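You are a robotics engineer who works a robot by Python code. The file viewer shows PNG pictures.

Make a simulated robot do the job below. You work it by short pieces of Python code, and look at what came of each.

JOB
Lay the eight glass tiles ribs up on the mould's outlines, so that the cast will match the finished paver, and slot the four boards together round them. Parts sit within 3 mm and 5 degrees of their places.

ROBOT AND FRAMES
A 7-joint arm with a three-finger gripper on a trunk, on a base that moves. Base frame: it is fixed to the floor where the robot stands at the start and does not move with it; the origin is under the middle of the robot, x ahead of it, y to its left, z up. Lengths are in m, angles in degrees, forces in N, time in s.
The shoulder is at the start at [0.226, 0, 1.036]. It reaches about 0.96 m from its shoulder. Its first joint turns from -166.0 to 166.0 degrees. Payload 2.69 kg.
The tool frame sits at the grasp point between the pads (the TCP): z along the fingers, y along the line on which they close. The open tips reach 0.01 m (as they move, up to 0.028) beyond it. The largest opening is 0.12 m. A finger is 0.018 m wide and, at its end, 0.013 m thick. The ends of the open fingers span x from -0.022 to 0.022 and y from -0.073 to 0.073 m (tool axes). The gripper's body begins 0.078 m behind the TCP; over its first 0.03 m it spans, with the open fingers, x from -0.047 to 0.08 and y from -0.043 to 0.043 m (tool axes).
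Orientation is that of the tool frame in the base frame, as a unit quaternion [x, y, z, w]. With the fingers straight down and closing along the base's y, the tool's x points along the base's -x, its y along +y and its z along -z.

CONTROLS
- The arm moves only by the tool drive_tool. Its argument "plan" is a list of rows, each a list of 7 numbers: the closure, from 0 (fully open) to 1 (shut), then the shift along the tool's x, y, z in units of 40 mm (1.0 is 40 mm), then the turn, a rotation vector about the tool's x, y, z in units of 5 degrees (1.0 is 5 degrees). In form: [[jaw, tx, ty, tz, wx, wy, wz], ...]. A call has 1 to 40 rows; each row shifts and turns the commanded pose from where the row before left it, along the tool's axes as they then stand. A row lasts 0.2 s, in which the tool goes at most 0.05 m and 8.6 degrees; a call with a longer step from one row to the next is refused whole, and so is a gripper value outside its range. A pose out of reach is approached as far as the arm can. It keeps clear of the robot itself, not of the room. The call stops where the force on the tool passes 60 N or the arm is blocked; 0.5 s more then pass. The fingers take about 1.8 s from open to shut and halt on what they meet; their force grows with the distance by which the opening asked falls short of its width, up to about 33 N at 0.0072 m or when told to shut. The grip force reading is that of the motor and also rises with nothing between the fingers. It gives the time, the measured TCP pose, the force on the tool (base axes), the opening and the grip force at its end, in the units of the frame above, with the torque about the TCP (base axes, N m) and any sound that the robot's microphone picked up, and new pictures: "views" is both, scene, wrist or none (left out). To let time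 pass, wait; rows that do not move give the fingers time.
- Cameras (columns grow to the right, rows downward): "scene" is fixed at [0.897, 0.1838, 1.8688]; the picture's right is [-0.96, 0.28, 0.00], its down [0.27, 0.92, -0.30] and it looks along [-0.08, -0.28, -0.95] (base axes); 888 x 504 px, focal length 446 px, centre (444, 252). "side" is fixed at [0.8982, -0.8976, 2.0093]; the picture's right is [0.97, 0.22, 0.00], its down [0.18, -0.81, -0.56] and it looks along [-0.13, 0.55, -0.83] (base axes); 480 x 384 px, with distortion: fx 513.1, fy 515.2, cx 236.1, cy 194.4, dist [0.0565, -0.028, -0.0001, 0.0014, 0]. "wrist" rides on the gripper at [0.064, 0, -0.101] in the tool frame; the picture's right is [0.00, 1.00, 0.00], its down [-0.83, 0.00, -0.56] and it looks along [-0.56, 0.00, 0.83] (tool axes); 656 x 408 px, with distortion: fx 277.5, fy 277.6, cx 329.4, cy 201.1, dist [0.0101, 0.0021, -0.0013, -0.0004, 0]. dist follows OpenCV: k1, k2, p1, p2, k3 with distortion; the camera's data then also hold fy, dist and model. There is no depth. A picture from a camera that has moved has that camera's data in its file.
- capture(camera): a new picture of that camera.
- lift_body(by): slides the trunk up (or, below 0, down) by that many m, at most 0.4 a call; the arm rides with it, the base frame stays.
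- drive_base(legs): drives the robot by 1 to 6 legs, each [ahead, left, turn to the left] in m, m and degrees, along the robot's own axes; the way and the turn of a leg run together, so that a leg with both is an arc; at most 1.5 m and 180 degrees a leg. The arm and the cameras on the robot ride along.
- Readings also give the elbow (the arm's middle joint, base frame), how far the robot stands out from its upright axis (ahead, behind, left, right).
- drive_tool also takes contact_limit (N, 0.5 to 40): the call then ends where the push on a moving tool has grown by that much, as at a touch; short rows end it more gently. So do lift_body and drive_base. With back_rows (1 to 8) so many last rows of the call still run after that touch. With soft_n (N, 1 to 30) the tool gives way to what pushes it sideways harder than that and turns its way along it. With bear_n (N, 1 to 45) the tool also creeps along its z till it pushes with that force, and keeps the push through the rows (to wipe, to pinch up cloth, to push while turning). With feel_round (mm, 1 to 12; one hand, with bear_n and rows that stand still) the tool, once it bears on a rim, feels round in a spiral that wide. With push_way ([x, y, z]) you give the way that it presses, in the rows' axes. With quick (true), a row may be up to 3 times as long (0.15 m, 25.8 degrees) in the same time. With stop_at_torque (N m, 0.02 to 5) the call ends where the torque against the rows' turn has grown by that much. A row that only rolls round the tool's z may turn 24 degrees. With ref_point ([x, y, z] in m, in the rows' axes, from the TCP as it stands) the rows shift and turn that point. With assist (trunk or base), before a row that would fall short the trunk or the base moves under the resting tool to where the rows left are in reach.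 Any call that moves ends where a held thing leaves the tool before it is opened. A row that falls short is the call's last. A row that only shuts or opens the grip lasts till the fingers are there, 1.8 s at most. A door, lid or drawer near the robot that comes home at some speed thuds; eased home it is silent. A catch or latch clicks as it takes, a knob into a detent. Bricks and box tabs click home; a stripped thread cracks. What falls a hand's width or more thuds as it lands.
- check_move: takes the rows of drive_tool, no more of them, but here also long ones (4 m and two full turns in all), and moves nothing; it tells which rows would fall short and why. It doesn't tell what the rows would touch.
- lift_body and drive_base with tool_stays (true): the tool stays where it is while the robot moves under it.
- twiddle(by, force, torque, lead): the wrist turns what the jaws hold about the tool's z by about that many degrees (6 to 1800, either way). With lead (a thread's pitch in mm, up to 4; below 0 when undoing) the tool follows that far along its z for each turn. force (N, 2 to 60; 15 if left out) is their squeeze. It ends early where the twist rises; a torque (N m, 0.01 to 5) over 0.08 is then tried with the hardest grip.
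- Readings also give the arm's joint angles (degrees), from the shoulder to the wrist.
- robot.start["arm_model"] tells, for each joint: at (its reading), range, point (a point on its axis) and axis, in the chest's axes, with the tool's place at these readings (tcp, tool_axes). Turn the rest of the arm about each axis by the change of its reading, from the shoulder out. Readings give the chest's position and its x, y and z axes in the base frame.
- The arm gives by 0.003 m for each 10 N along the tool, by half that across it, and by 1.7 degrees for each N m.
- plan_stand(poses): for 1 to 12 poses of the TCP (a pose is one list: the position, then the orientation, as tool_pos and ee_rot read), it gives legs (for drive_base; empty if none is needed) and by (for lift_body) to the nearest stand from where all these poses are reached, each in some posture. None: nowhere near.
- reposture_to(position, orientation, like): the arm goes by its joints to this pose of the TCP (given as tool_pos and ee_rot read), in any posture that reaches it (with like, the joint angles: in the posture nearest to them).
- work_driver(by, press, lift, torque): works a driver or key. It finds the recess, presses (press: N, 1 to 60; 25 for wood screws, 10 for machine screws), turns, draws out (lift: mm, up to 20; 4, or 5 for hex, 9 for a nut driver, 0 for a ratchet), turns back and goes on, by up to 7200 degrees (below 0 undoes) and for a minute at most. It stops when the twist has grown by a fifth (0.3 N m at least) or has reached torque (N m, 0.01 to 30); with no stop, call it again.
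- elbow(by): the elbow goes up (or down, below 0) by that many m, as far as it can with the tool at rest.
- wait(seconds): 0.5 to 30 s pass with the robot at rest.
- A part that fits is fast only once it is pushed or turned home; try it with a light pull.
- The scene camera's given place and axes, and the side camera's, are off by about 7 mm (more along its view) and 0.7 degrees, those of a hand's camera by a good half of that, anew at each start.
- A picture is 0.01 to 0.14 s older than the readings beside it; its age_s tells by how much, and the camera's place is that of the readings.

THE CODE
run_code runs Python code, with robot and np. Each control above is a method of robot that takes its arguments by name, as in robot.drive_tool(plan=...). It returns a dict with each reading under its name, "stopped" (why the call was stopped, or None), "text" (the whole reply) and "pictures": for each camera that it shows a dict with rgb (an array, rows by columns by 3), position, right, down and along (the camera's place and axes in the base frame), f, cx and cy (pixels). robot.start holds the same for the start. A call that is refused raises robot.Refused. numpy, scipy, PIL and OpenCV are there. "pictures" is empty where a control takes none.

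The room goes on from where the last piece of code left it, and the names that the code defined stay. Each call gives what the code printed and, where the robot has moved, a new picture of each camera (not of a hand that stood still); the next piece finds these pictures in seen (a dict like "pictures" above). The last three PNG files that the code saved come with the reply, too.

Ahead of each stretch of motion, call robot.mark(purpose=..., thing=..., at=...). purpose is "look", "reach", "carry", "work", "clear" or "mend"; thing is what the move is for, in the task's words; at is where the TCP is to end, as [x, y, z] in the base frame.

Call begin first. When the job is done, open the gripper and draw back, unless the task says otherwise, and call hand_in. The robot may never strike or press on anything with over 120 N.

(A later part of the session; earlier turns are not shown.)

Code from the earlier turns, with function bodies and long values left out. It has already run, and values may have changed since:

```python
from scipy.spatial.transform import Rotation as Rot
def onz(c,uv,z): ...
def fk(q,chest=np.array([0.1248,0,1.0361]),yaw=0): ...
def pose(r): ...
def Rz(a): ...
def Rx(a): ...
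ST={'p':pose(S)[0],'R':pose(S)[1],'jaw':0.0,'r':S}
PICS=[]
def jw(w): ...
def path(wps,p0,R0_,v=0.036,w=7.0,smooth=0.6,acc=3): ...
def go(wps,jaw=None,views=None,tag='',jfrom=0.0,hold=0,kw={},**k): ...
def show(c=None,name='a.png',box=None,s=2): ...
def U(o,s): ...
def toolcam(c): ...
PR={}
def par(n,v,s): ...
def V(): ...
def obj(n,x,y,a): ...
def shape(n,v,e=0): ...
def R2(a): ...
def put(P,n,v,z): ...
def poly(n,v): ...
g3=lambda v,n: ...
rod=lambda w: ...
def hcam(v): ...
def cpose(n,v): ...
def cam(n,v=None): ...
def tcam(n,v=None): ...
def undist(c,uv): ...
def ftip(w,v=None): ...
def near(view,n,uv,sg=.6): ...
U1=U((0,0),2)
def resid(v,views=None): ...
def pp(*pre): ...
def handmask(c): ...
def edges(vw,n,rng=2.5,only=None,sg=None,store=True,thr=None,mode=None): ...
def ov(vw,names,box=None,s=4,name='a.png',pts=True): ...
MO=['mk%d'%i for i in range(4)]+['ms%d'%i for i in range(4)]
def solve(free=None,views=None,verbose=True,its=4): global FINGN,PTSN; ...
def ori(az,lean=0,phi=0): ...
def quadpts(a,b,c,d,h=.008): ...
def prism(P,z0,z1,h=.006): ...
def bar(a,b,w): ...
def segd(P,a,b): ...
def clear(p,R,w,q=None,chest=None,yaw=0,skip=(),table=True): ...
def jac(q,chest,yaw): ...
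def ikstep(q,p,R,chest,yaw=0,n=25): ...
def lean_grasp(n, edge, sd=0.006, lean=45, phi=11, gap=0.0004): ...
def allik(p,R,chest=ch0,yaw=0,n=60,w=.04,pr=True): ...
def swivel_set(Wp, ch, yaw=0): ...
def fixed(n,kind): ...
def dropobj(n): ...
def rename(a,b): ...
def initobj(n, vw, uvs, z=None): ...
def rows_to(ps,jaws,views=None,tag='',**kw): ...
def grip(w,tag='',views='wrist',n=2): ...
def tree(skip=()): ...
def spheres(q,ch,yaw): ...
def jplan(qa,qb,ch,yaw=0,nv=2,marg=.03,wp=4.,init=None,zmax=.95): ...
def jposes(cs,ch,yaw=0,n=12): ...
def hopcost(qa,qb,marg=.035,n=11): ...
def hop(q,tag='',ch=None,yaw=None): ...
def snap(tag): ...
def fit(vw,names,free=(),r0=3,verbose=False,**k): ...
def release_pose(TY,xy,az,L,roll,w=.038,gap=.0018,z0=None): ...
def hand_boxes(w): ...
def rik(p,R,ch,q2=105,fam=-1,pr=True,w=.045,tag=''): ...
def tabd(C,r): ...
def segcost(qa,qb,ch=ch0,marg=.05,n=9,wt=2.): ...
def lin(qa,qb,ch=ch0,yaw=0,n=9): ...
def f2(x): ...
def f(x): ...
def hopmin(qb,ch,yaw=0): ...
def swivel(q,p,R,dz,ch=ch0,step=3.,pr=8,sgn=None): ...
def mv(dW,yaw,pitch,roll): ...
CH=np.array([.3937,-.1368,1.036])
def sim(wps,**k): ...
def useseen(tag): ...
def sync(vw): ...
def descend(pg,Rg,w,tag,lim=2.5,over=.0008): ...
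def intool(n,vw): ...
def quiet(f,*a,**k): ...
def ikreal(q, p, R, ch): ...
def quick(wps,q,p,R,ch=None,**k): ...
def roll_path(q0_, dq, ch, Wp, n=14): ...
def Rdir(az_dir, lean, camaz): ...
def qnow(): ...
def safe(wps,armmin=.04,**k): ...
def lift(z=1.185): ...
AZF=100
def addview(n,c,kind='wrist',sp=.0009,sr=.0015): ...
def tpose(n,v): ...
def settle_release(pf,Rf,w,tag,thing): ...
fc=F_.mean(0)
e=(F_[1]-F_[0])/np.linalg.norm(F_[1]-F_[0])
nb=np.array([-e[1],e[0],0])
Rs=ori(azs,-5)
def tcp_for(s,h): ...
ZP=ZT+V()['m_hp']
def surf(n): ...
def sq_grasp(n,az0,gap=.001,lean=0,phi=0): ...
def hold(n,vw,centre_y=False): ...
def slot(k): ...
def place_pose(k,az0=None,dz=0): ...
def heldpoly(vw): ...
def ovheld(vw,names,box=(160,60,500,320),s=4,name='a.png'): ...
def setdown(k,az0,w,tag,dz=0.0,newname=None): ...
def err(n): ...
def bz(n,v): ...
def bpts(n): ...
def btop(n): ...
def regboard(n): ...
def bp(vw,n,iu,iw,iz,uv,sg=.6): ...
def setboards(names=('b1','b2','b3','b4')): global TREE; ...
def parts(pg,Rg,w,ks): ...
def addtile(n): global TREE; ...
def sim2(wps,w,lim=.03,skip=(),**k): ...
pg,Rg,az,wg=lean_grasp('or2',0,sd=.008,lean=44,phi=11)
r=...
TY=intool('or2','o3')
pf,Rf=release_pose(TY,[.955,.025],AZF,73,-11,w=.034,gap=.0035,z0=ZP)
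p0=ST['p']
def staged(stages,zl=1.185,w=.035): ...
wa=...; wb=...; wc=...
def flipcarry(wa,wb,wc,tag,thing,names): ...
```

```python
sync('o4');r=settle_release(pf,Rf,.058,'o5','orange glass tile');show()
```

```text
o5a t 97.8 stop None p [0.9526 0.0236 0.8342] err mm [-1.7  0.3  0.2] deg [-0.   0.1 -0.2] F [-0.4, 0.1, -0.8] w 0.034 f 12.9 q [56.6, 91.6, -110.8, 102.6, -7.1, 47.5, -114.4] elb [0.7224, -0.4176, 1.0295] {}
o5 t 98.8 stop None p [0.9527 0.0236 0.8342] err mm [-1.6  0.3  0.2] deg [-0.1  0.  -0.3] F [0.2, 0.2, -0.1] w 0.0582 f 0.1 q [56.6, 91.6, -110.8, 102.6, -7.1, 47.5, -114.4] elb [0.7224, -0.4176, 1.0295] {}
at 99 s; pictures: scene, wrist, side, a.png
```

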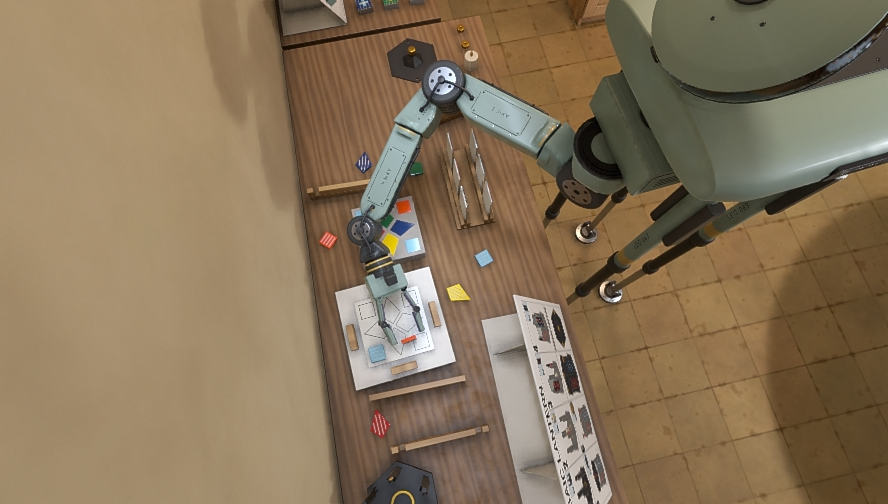

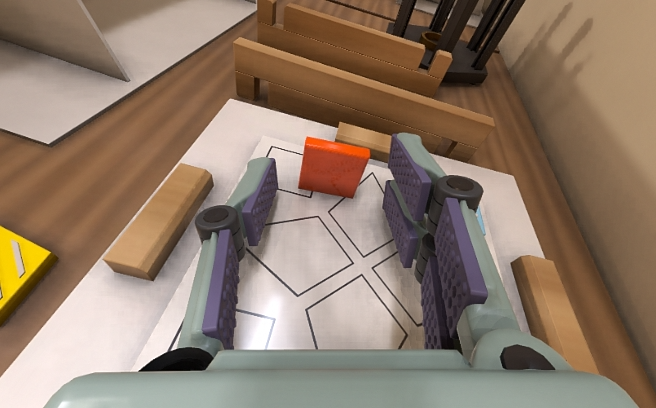

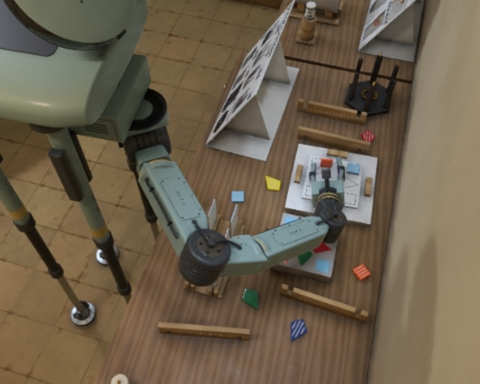

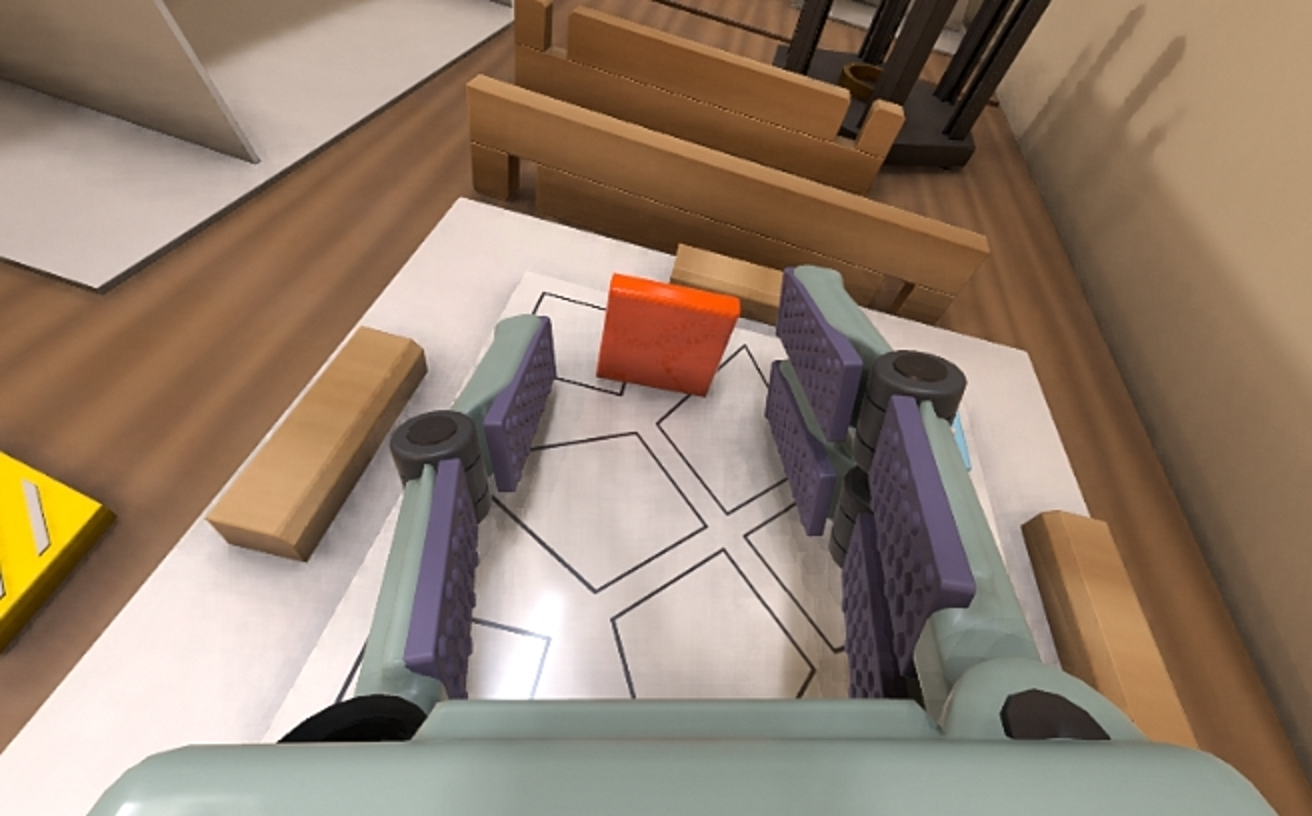

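```python
fit('o5',['mk0','mk2','ms2','mk3','ms1'],r0=4)
def tipover(vw,uvs,tag,thing,ws=.044,h=.027):
    global fc,e,nb,Rs
    F_=onz(cam(vw),uvs,ZP);print(F_,np.linalg.norm(F_[1]-F_[0]));sync(vw)
    fc=F_.mean(0);e=(F_[1]-F_[0])/np.linalg.norm(F_[1]-F_[0]);azs=np.degrees(np.arctan2(e[1],e[0]))+90;nb=np.array([-e[1],e[0],0]);Rs=ori(azs,-5)
    t=lambda s,h:fc+nb*s+[0,0,h]-Rs@[-.022,ws/2+.004,ftip(ws)]
    wp=[(ST['p']+[0,0,.018+h],Rz(AZF)@Rx(-8)@ori(0,-62),.02),(t(.012,.037+h),ori(azs,-25)),(t(.022,.021+h),Rs),(t(.020,h),Rs,.012),(t(-.008,h),Rs,.007)]
    robot.mark(purpose='work',thing=thing,at=wp[-1][0].tolist())
    if safe(wp):
        r=go(wp,jaw=jw(ws),jfrom=.25,views='wrist',tag=tag,hold=2);addview(tag,PICS[-1]);show()
tipover('o5',[U1(598,376),U1(706,396)],'o6','orange glass tile')
```

```text
o5 {'mk0': 14, 'mk2': 41, 'ms2': 0, 'mk3': 29, 'ms1': 19} pose-cmd mm [-0.  -0.3  0.2]
[[0.9347 0.052  0.8051]
 [0.9677 0.0552 0.8051]] 0.03316217208552347
  pred {'n': 19, 'arm': 0.069, 'elbz': 1.044, 'err': 0.0, 'lim': 2} [ 33. 112. -97. 110. -69.  72. -22.]
o6 t 103.3 stop None p [0.921  0.0644 0.8622] err mm [-3.2  1.9  0.8] deg [-0.1 -0.2 -0.2] F [-0.6, -0.1, -0.1] w 0.0439 f 0.1 q [32.7, 111.2, -95.4, 110.2, -69.8, 73.4, -21.3] elb [0.7986, -0.2879, 1.1624] {}
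at 103 s; pictures: scene, wrist, side, a.png
```

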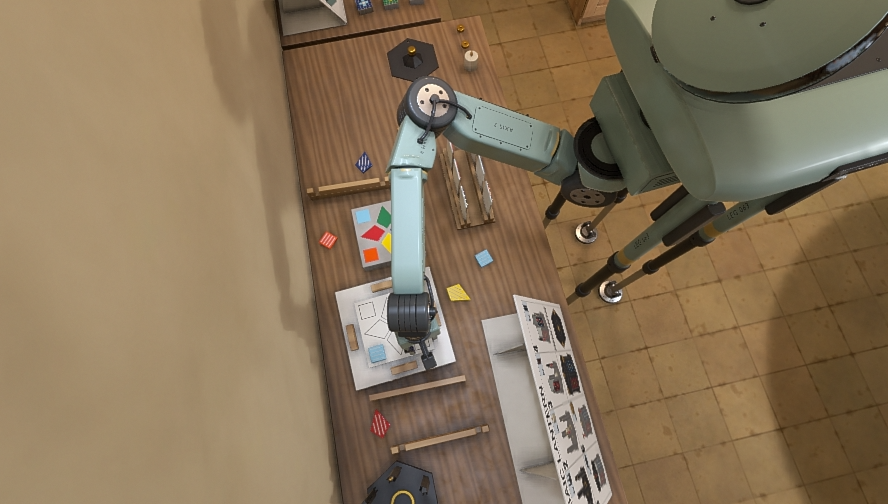

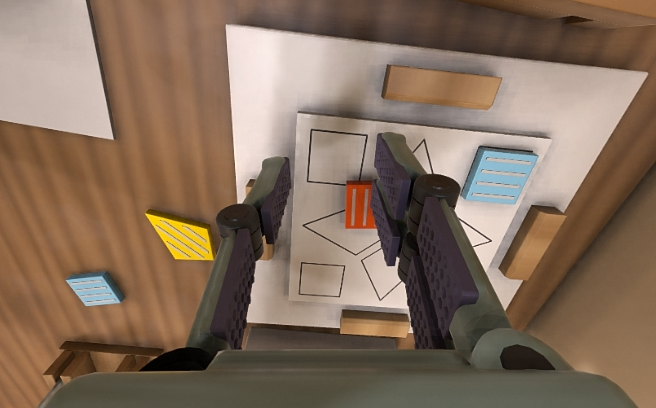

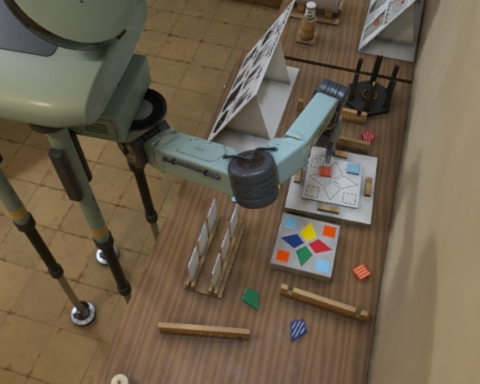

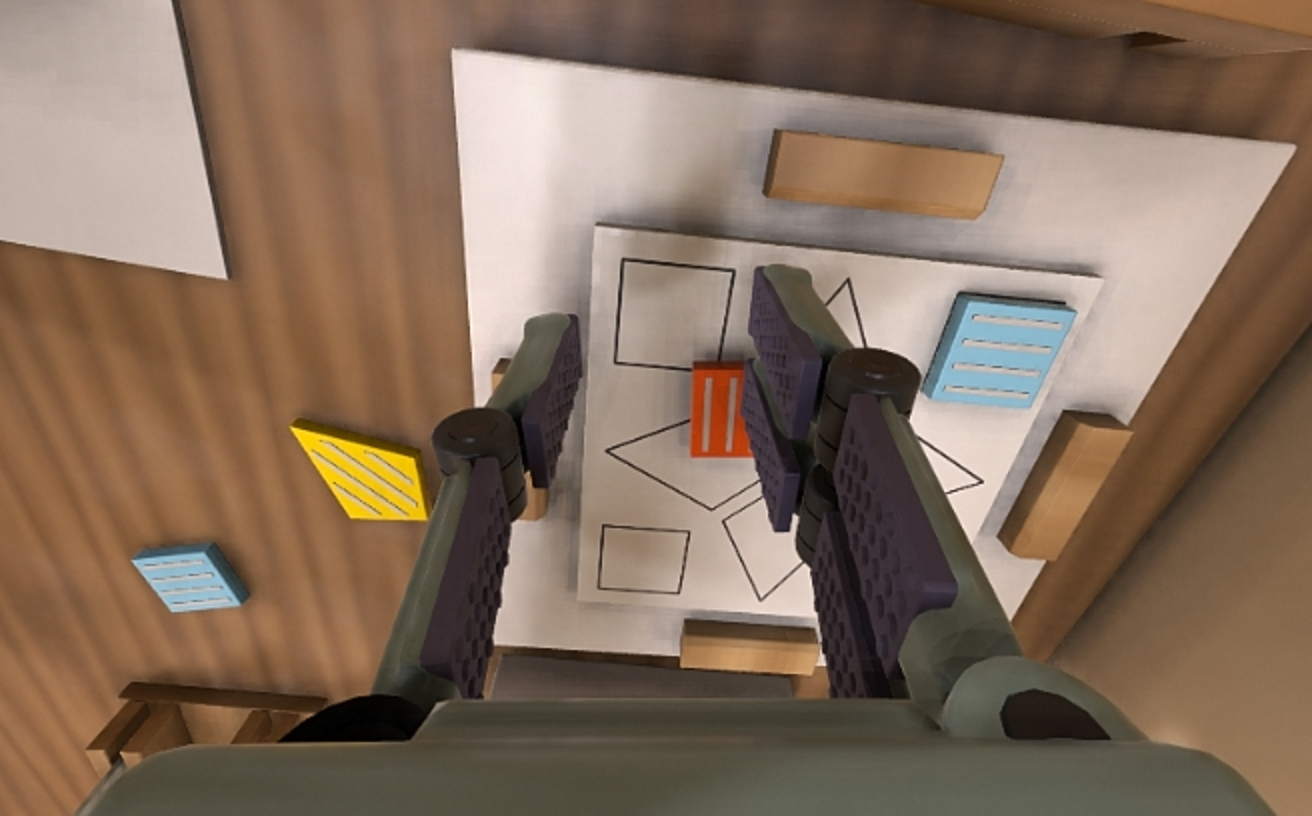

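```python
fit('o6',['mk2','mk3','ms1','ms2','yel','lb1'],r0=4)
P=onz(cam('o6'),[U1(693,368),U1(692,457)],ZP+.0063)[:,:2];d=(P[0]-P[1]);d/=np.linalg.norm(d);c=P.mean(0)+np.array([d[1],-d[0]])*.0168
obj('or2.m',c[0],c[1],np.degrees(np.arctan2(d[1],d[0])));fit('o6',['or2.m'],['or2.m'],r0=2);pp('or2.m');ov('o6',['or2.m','mk2','ms1'],name='b.png')
def pick_sq(n,pg,Rg,tag,ref,via=(),w=.044,wg=.0305):
    r=go(list(via)+[(pg+[0,0,.018],Rg,.02),(pg+[0,0,.005],Rg,.009),(pg,Rg,.004)],jaw=jw(w),tag=tag+'a')
    r=grip(wg,tag);addview(tag,PICS[-1]);old=n.split('.')[0]+'.'+tag+('.m' if n.endswith('.m') else '')
    rename(n,old);obj(n,*[V()[old+'_'+s] for s in'xya']);PR[n+'_x'][2]=PR[n+'_y'][2]=.002
    if ref: fit(tag,ref,r0=4)
    fit(tag,[n],[n],r0=4);pp(n);return r
sync('o6');pg,Rg=sq_grasp('or2.m',90,gap=.0015)
robot.mark(purpose='reach',thing='orange glass tile',at=pg.tolist())
r=pick_sq('or2.m',pg,Rg,'o7',['ms1','ms2','ms3','mk2','mk0','mk3'])
hold('or2.m','o7',True);ovheld('o7',MO)
```

```text
o6 {'mk2': 32, 'mk3': 20, 'ms1': 52, 'ms2': 47, 'yel': 34, 'lb1': 44} pose-cmd mm [-1.   2.1  1.3]
o6 {'or2.m': 28} pose-cmd mm [-1.   2.1  1.2]
or2.m_x=0.9526(0.0001)  or2.m_y=0.0348(0.0001)  or2.m_a=95.4512(0.5768)
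o7a t 104.9 stop None p [0.9504 0.0338 0.8337] err mm [-2.2 -1.  -0.7] deg [ 0.3 -0.1  0.1] F [-0.1, -1.2, 1.7] w 0.0439 f 0.0 q [32.3, 107.4, -97.9, 106.2, -75.1, 77.7, -24.4] elb [0.8043, -0.2931, 1.1368] {}
o7 t 106.1 stop None p [0.9505 0.0338 0.8339] err mm [-2.1 -1.  -0.5] deg [0.  0.  0.1] F [-0.3, -1.0, 2.9] w 0.034 f 12.6 q [32.1, 107.5, -97.9, 106.1, -75.0, 77.8, -24.4] elb [0.8058, -0.2906, 1.1359] {}
o7 {'ms1': 52, 'ms2': 18, 'ms3': 0, 'mk2': 18, 'mk0': 6, 'mk3': 31} pose-cmd mm [ 0.1 -0.3  0.9]
o7 {'or2.m': 25} pose-cmd mm [ 0.1 -0.3  0.9]
or2.m_x=0.9526(0.0020)  or2.m_y=0.0347(0.0002)  or2.m_a=95.5748(0.4458)
held at [ 0.2  0.  30.2] yaw in hand -0.2
at 106 s; pictures: scene, wrist, side, b.png, a.png
```

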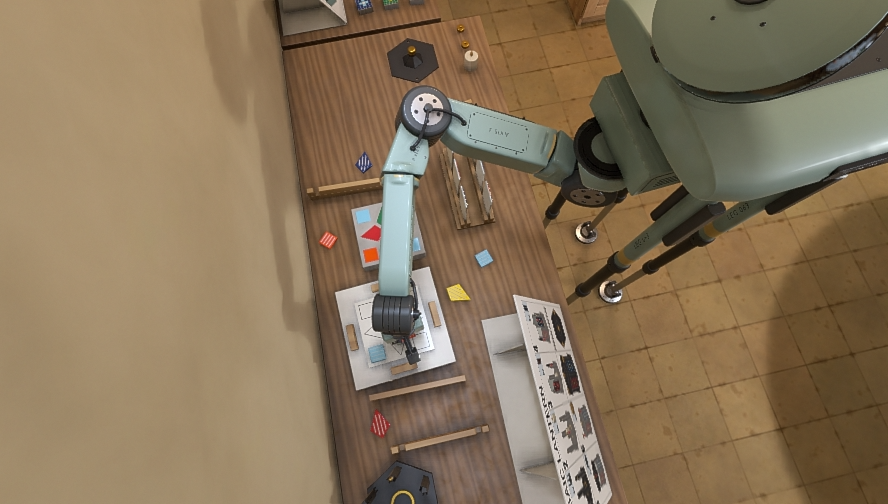

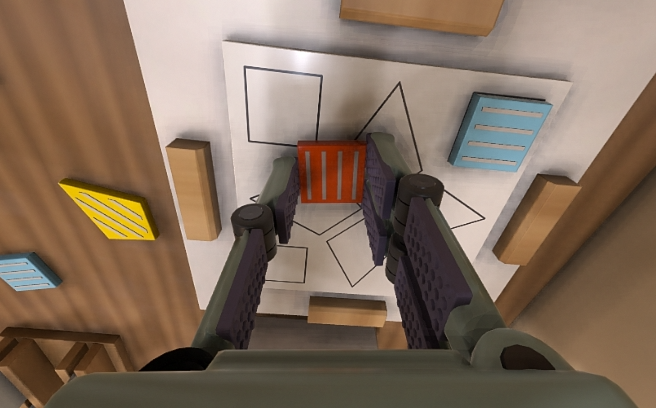

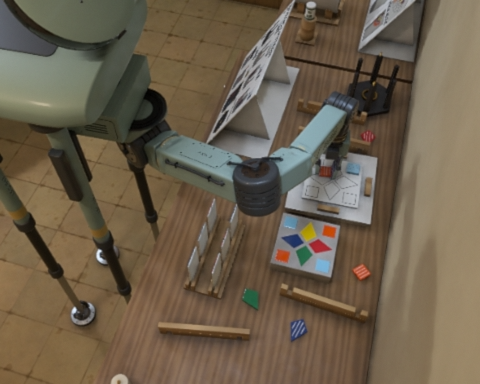

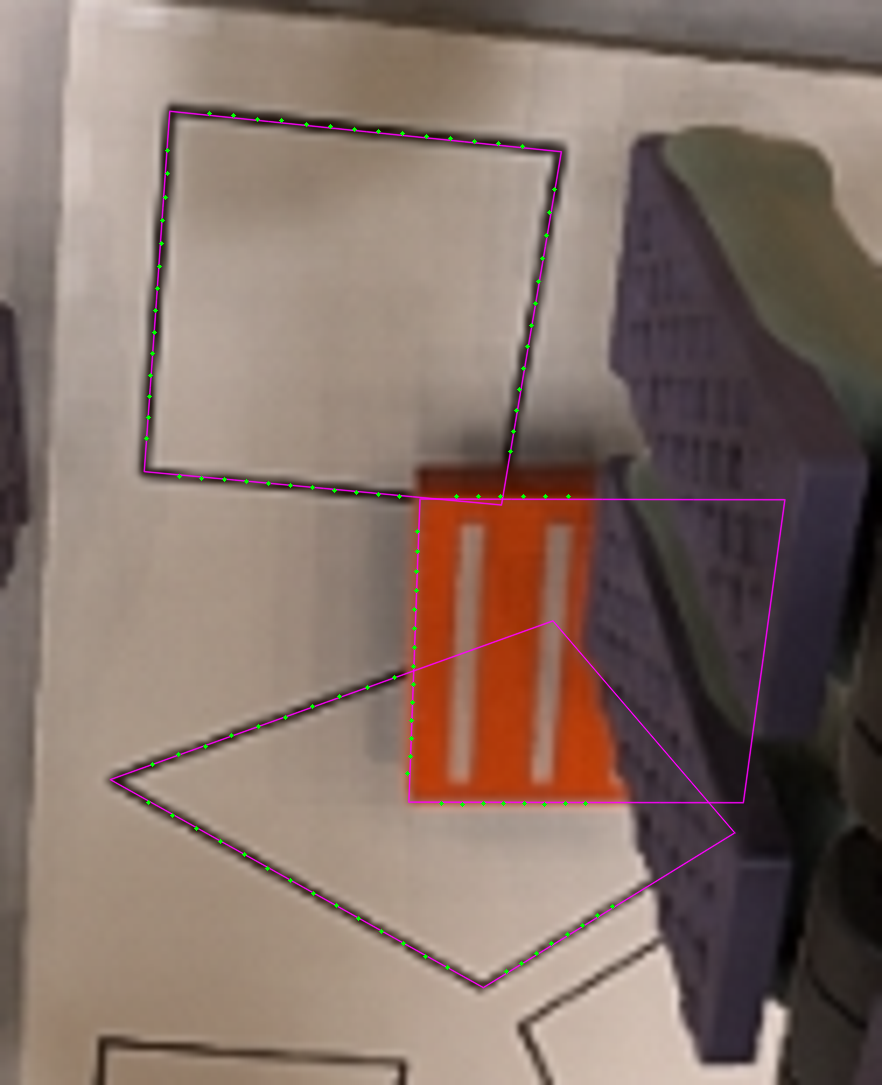

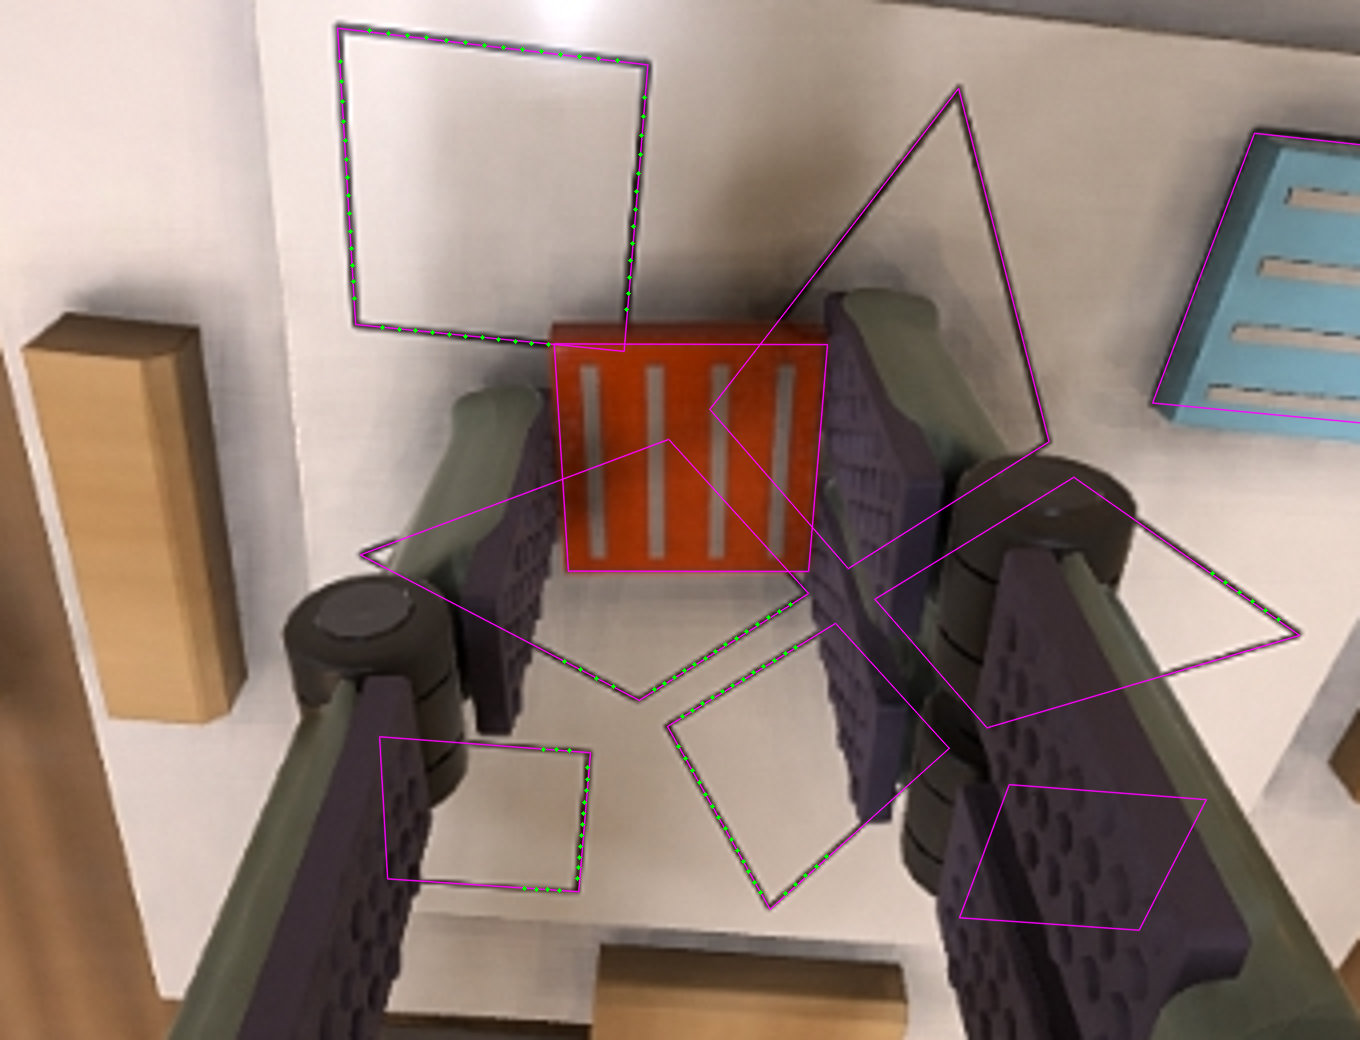

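```python
TIPX=.0022 # fingertips touch this much earlier than the pad model says
def carry(k,az0,tag,thing,ref,via=None,h=.014,hv=.004,w=.035):
    pp_,Rp=place_pose(k,az0);robot.mark(purpose='carry',thing=thing,at=pp_.tolist())
    wp=(via or[(ST['p']+[0,0,.012],ST['R'],.01)])+[(pp_+[0,0,h],Rp),(pp_+[0,0,hv],Rp,.006)]
    if not sim2(wp,w,lim=.012): print('not run');return
    r=go(wp,views='wrist',tag=tag);addview(tag,PICS[-1]);fit(tag,ref,r0=4);ovheld(tag,MO)
    p,R=tpose(tag,V());print('hover mm',((p-pp_)*1e3).round(1),'deg',np.degrees(Rot.from_matrix(R@Rp.T).as_rotvec()).round(2));return r
rename('or2.m','or2.2.m');sync('o7')
r=carry('ms3',0,'o8','orange glass tile',['mk0','mk1','mk2','mk3','ms1','ms2','lb2.m'])
```

```text
n 19 err 0.0000 q [  35.  111. -105.   93.  -69.   75.   53.] min elb z 1.140 {'mould': (0.006, 0), 'cleat': (0.009, 18)}
o8 t 110.2 stop None p [ 1.0282 -0.0418  0.8375] err mm [-1.3 -1.3 -1.8] deg [ 0.2 -0.2  0.1] F [1.0, -0.4, -1.2] w 0.034 f 12.9 q [35.3, 110.3, -103.8, 93.8, -70.2, 75.6, 53.6] elb [0.7946, -0.3054, 1.1497] {}
o8 {'mk0': 26, 'mk1': 33, 'mk2': 0, 'mk3': 27, 'ms1': 20, 'ms2': 46, 'lb2.m': 28} pose-cmd mm [ 1.1 -0.6 -1.1]
hover mm [ 1.1 -0.6  2.9] deg [ 0.09 -0.19  0.21]
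at 110 s; pictures: scene, wrist, side, a.png
```

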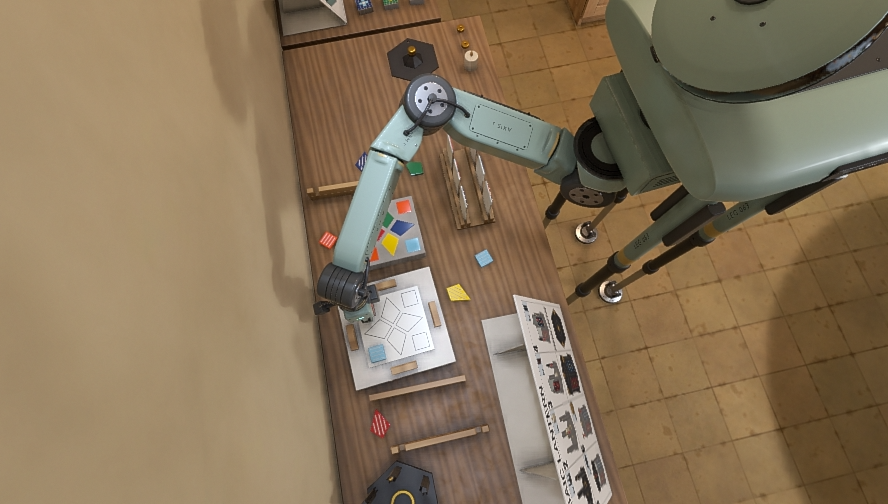

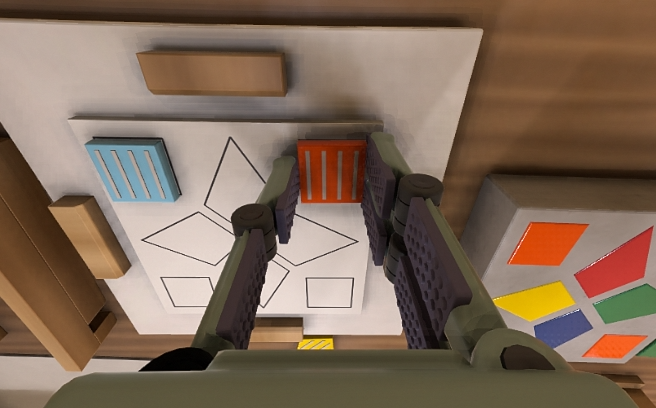

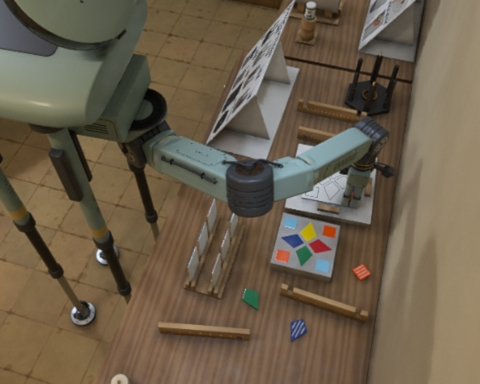

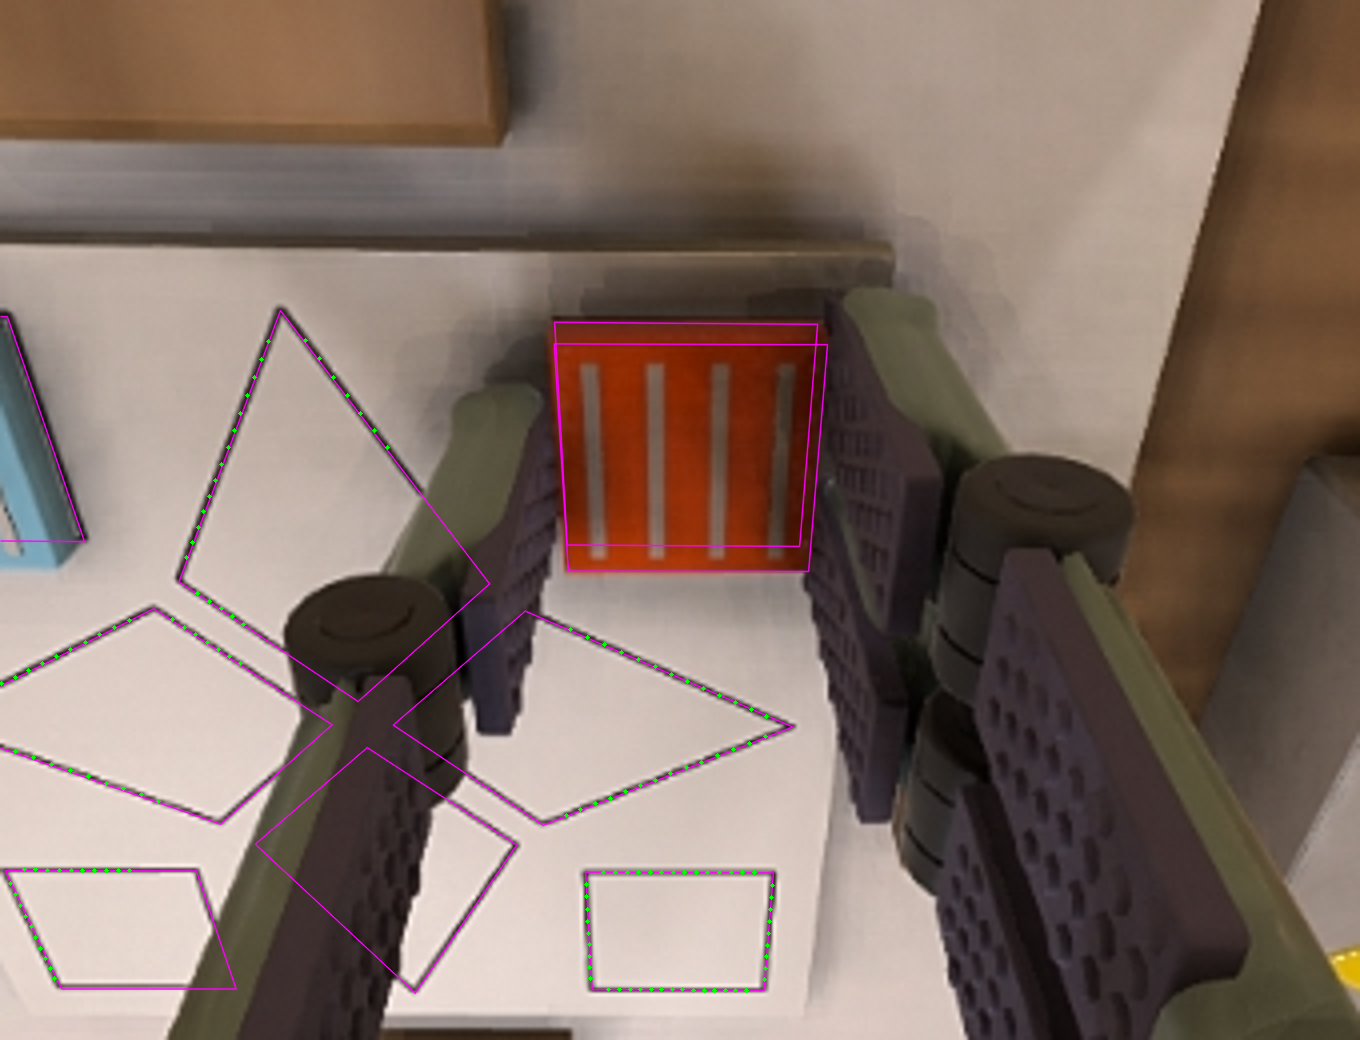

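```python
sync('o8');r=setdown('ms3',0,.044,'o9',newname='or2.m')
fit('o9',['mk0','mk1','mk2','mk3','ms1','ms2','lb2.m'],r0=4);fit('o9',['or2.m'],['or2.m'],r0=3);err('or2.m');ov('o9',['or2.m']+MO,box=(160,60,500,320),s=4);addtile('or2.m')
sync('o9')
for lean in[38,42]:
    pg,Rg,az,wg=lean_grasp('green',0,sd=.006,lean=lean,phi=lean/4);parts(pg,Rg,.044,['b1','b2','rack','paver'])
pg,Rg,az,wg=lean_grasp('green',0,sd=.006,lean=40,phi=10)
wp=[(ST['p']+[0,0,.035],ST['R'],.018),(np.array([.93,-.24,.92]),ori(-50,10,3)),(pg+[.012,0,.075],ori(az,32,8)),(pg+[0,0,.035],Rg,.016)]
sim2(wp+[(pg,Rg,.01)],.046)
```

```text
o9a t 111.1 stop None p [ 1.0269 -0.0409  0.8346] err mm [-2.6 -0.4 -0.7] deg [ 0.2 -0.2  0.1] F [-0.4, -0.4, 0.8] w 0.034 f 12.7 q [35.3, 110.1, -104.0, 94.1, -70.4, 75.3, 53.9] elb [0.7938, -0.3053, 1.1495] {}
o9 t 111.7 stop None p [ 1.0269 -0.0409  0.8341] err mm [-2.6 -0.4 -1.2] deg [ 0.2  0.1 -0.3] F [-0.2, 0.5, 1.8] w 0.0436 f 0.3 q [35.2, 110.1, -104.0, 94.1, -70.3, 75.3, 54.4] elb [0.7938, -0.3053, 1.1495] {}
o9 {'mk0': 22, 'mk1': 26, 'mk2': 7, 'mk3': 33, 'ms1': 15, 'ms2': 46, 'lb2.m': 42} pose-cmd mm [-0.4  0.  -0.6]
o9 {'or2.m': 50} pose-cmd mm [-0.5  0.  -0.7]
or2.m off mm [-0.2  0.3] deg 0.1 sd 0.1 0.1
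az -95.7 width 0.0367 single corner h 0.0022 outer 0.0001
    b1 [72, 61, 50, 70, 59, 45, 36, 60, 16]
    b2 [30, 38, 47, 82, 83, 83, 86, 91, 124]
    rack [96, 99, 99, 37, 36, 45, 66, 88, 108]
    paver [76, 98, 108, 77, 96, 105, 145, 138, 181]
az -95.7 width 0.0369 single corner h 0.0022 outer -0.0001
    b1 [69, 58, 43, 68, 56, 39, 29, 53, 13]
    b2 [30, 41, 51, 81, 83, 83, 90, 94, 127]
    rack [96, 100, 99, 37, 36, 45, 70, 91, 110]
    paver [78, 101, 112, 78, 99, 109, 151, 144, 186]
az -95.7 width 0.0368 single corner h 0.0022 outer -0.0
n 25 err 0.0000 q [  96.   96. -102.   95.  -44.   86.   91.] min elb z 1.066 {'mould': (0.009, 0), 'b2': (0.028, 19), 'cleat': (0.005, 0), 'Tor2.m': (0.006, 0), 'b1': (0.015, 24)}
at 112 s; pictures: scene, wrist, side, a.png
```

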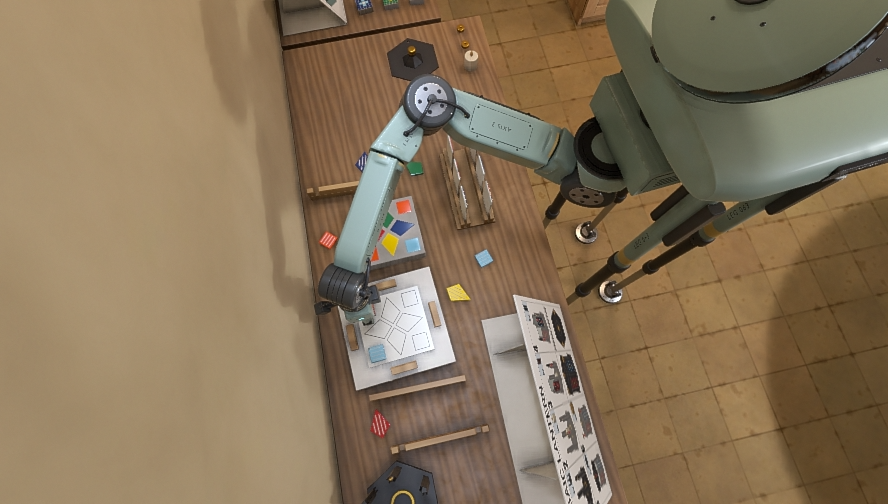

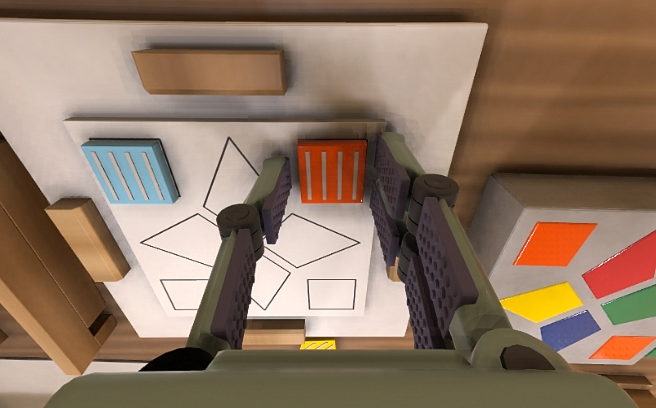

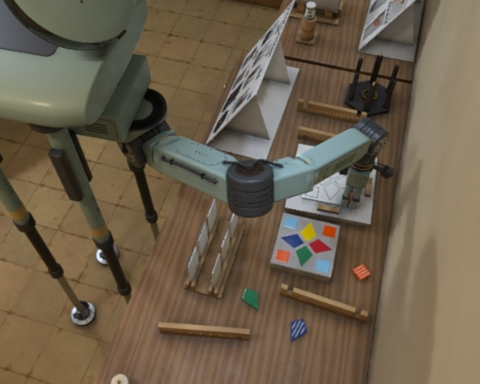

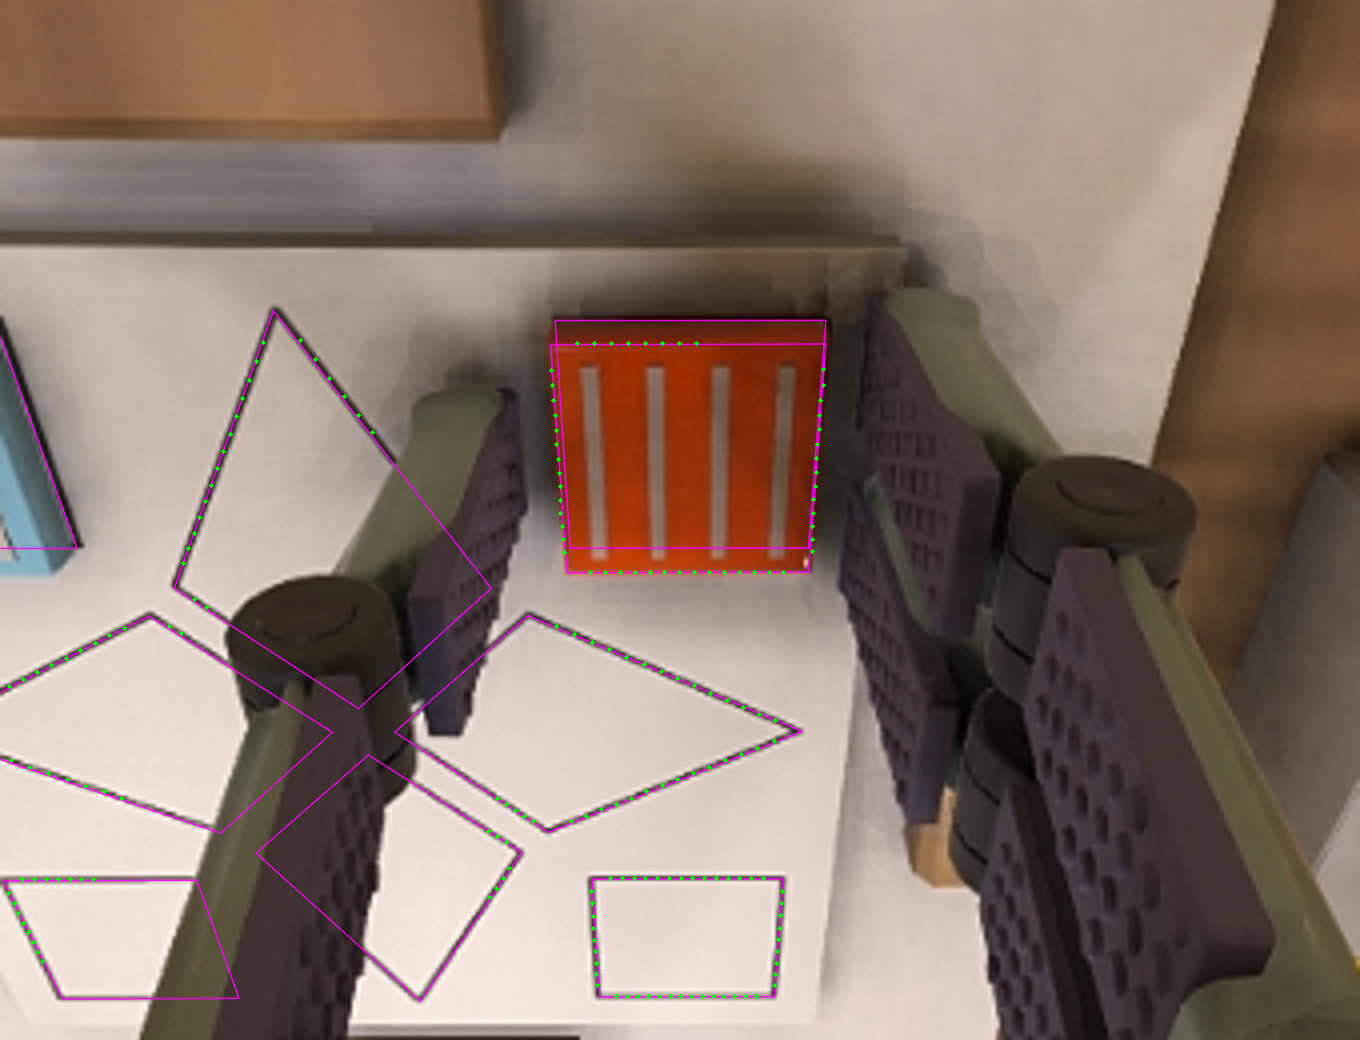

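```python
import inspect,time
if safe(wp):
    robot.mark(purpose='reach',thing='green glass tile',at=pg.tolist())
    r=go(wp,jaw=jw(.046),jfrom=.3,views='wrist',tag='g1')
    addview('g1',PICS[-1]);ov('g1',['green'],box=(0,0,656,408),s=2,pts=False)
```

```text
pred {'n': 22, 'arm': 0.111, 'elbz': 1.084, 'err': 0.0, 'lim': 10} [ 96.  99. -99.  95. -42.  88.  93.]
g1 t 116.4 stop None p [ 0.8236 -0.3898  0.8479] err mm [-3.2  0.5  0.3] deg [-0.1 -0.  -0.2] F [-0.7, -0.7, -0.6] w 0.046 f 0.0 q [97.6, 94.9, -95.7, 96.3, -45.3, 90.1, 95.7] elb [0.4794, -0.4962, 1.0596] {}
at 116 s; pictures: scene, wrist, side, a.png
```

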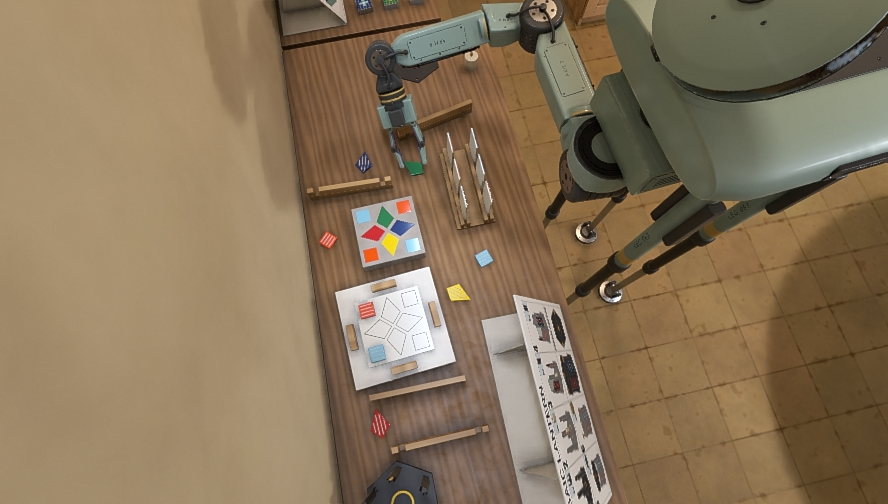

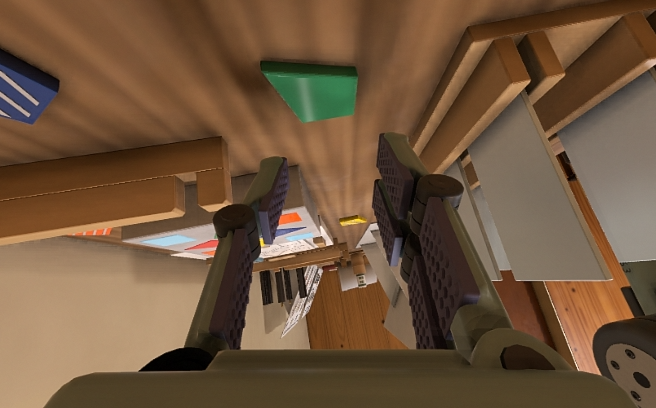

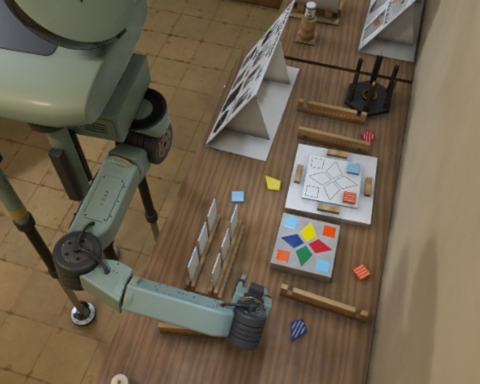

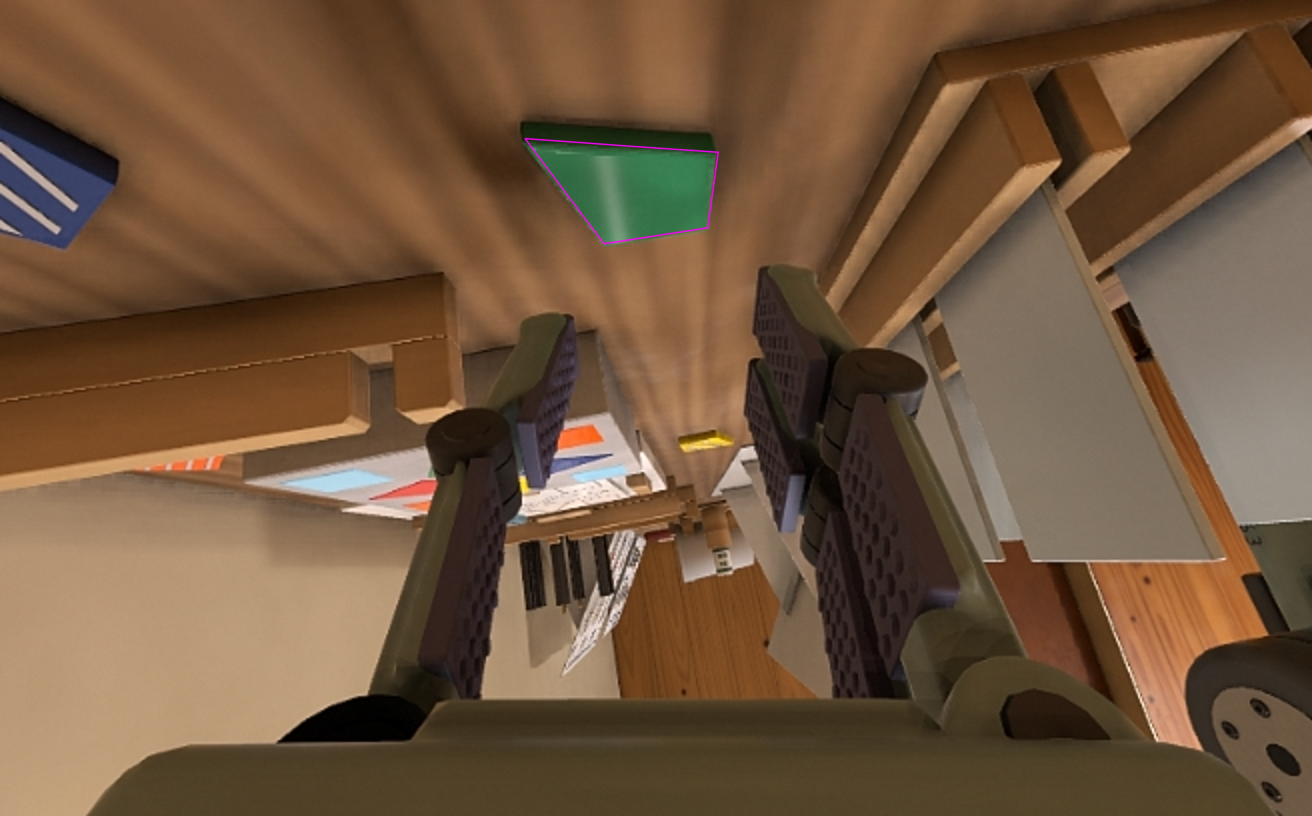

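```python
pp('green');fit('g1',['green'],['green'],r0=3);pp('green','g1');ov('g1',['green'],box=(230,40,420,200),s=6)
print(tpose('g1',V())[0],ST['p'],pose(ST['r'])[0])
pg2,Rg2,az2,wg2=lean_grasp('green',0,sd=.006,lean=40,phi=10);print(pg2,pg,az2,wg2)
```

```text
green_x=0.8187(0.0007)  green_y=-0.3784(0.0007)  green_a=-50.7447(1.2007)
g1 {'green': 53} pose-cmd mm [-1.4 -1.3  0.4]
green_x=0.8186(0.0003)  green_y=-0.3783(0.0003)  green_a=-49.9630(0.2613)
g1_tx=-0.0003(0.0004)  g1_rx=-0.0005(0.0014)  g1_ty=-0.0007(0.0004)  g1_ry=-0.0000(0.0015)  g1_tz=-0.0002(0.0003)  g1_rz=-0.0001(0.0015)
[ 0.8253 -0.3916  0.848 ] [ 0.8268 -0.3903  0.8476] [ 0.8236 -0.3898  0.8479]
az -95.0 width 0.0368 single corner h 0.0022 outer -0.0
[ 0.8268 -0.3902  0.8126] [ 0.8268 -0.3903  0.8126] -94.95393537177827 0.03681167802141897
at 116 s; pictures: a.png
```

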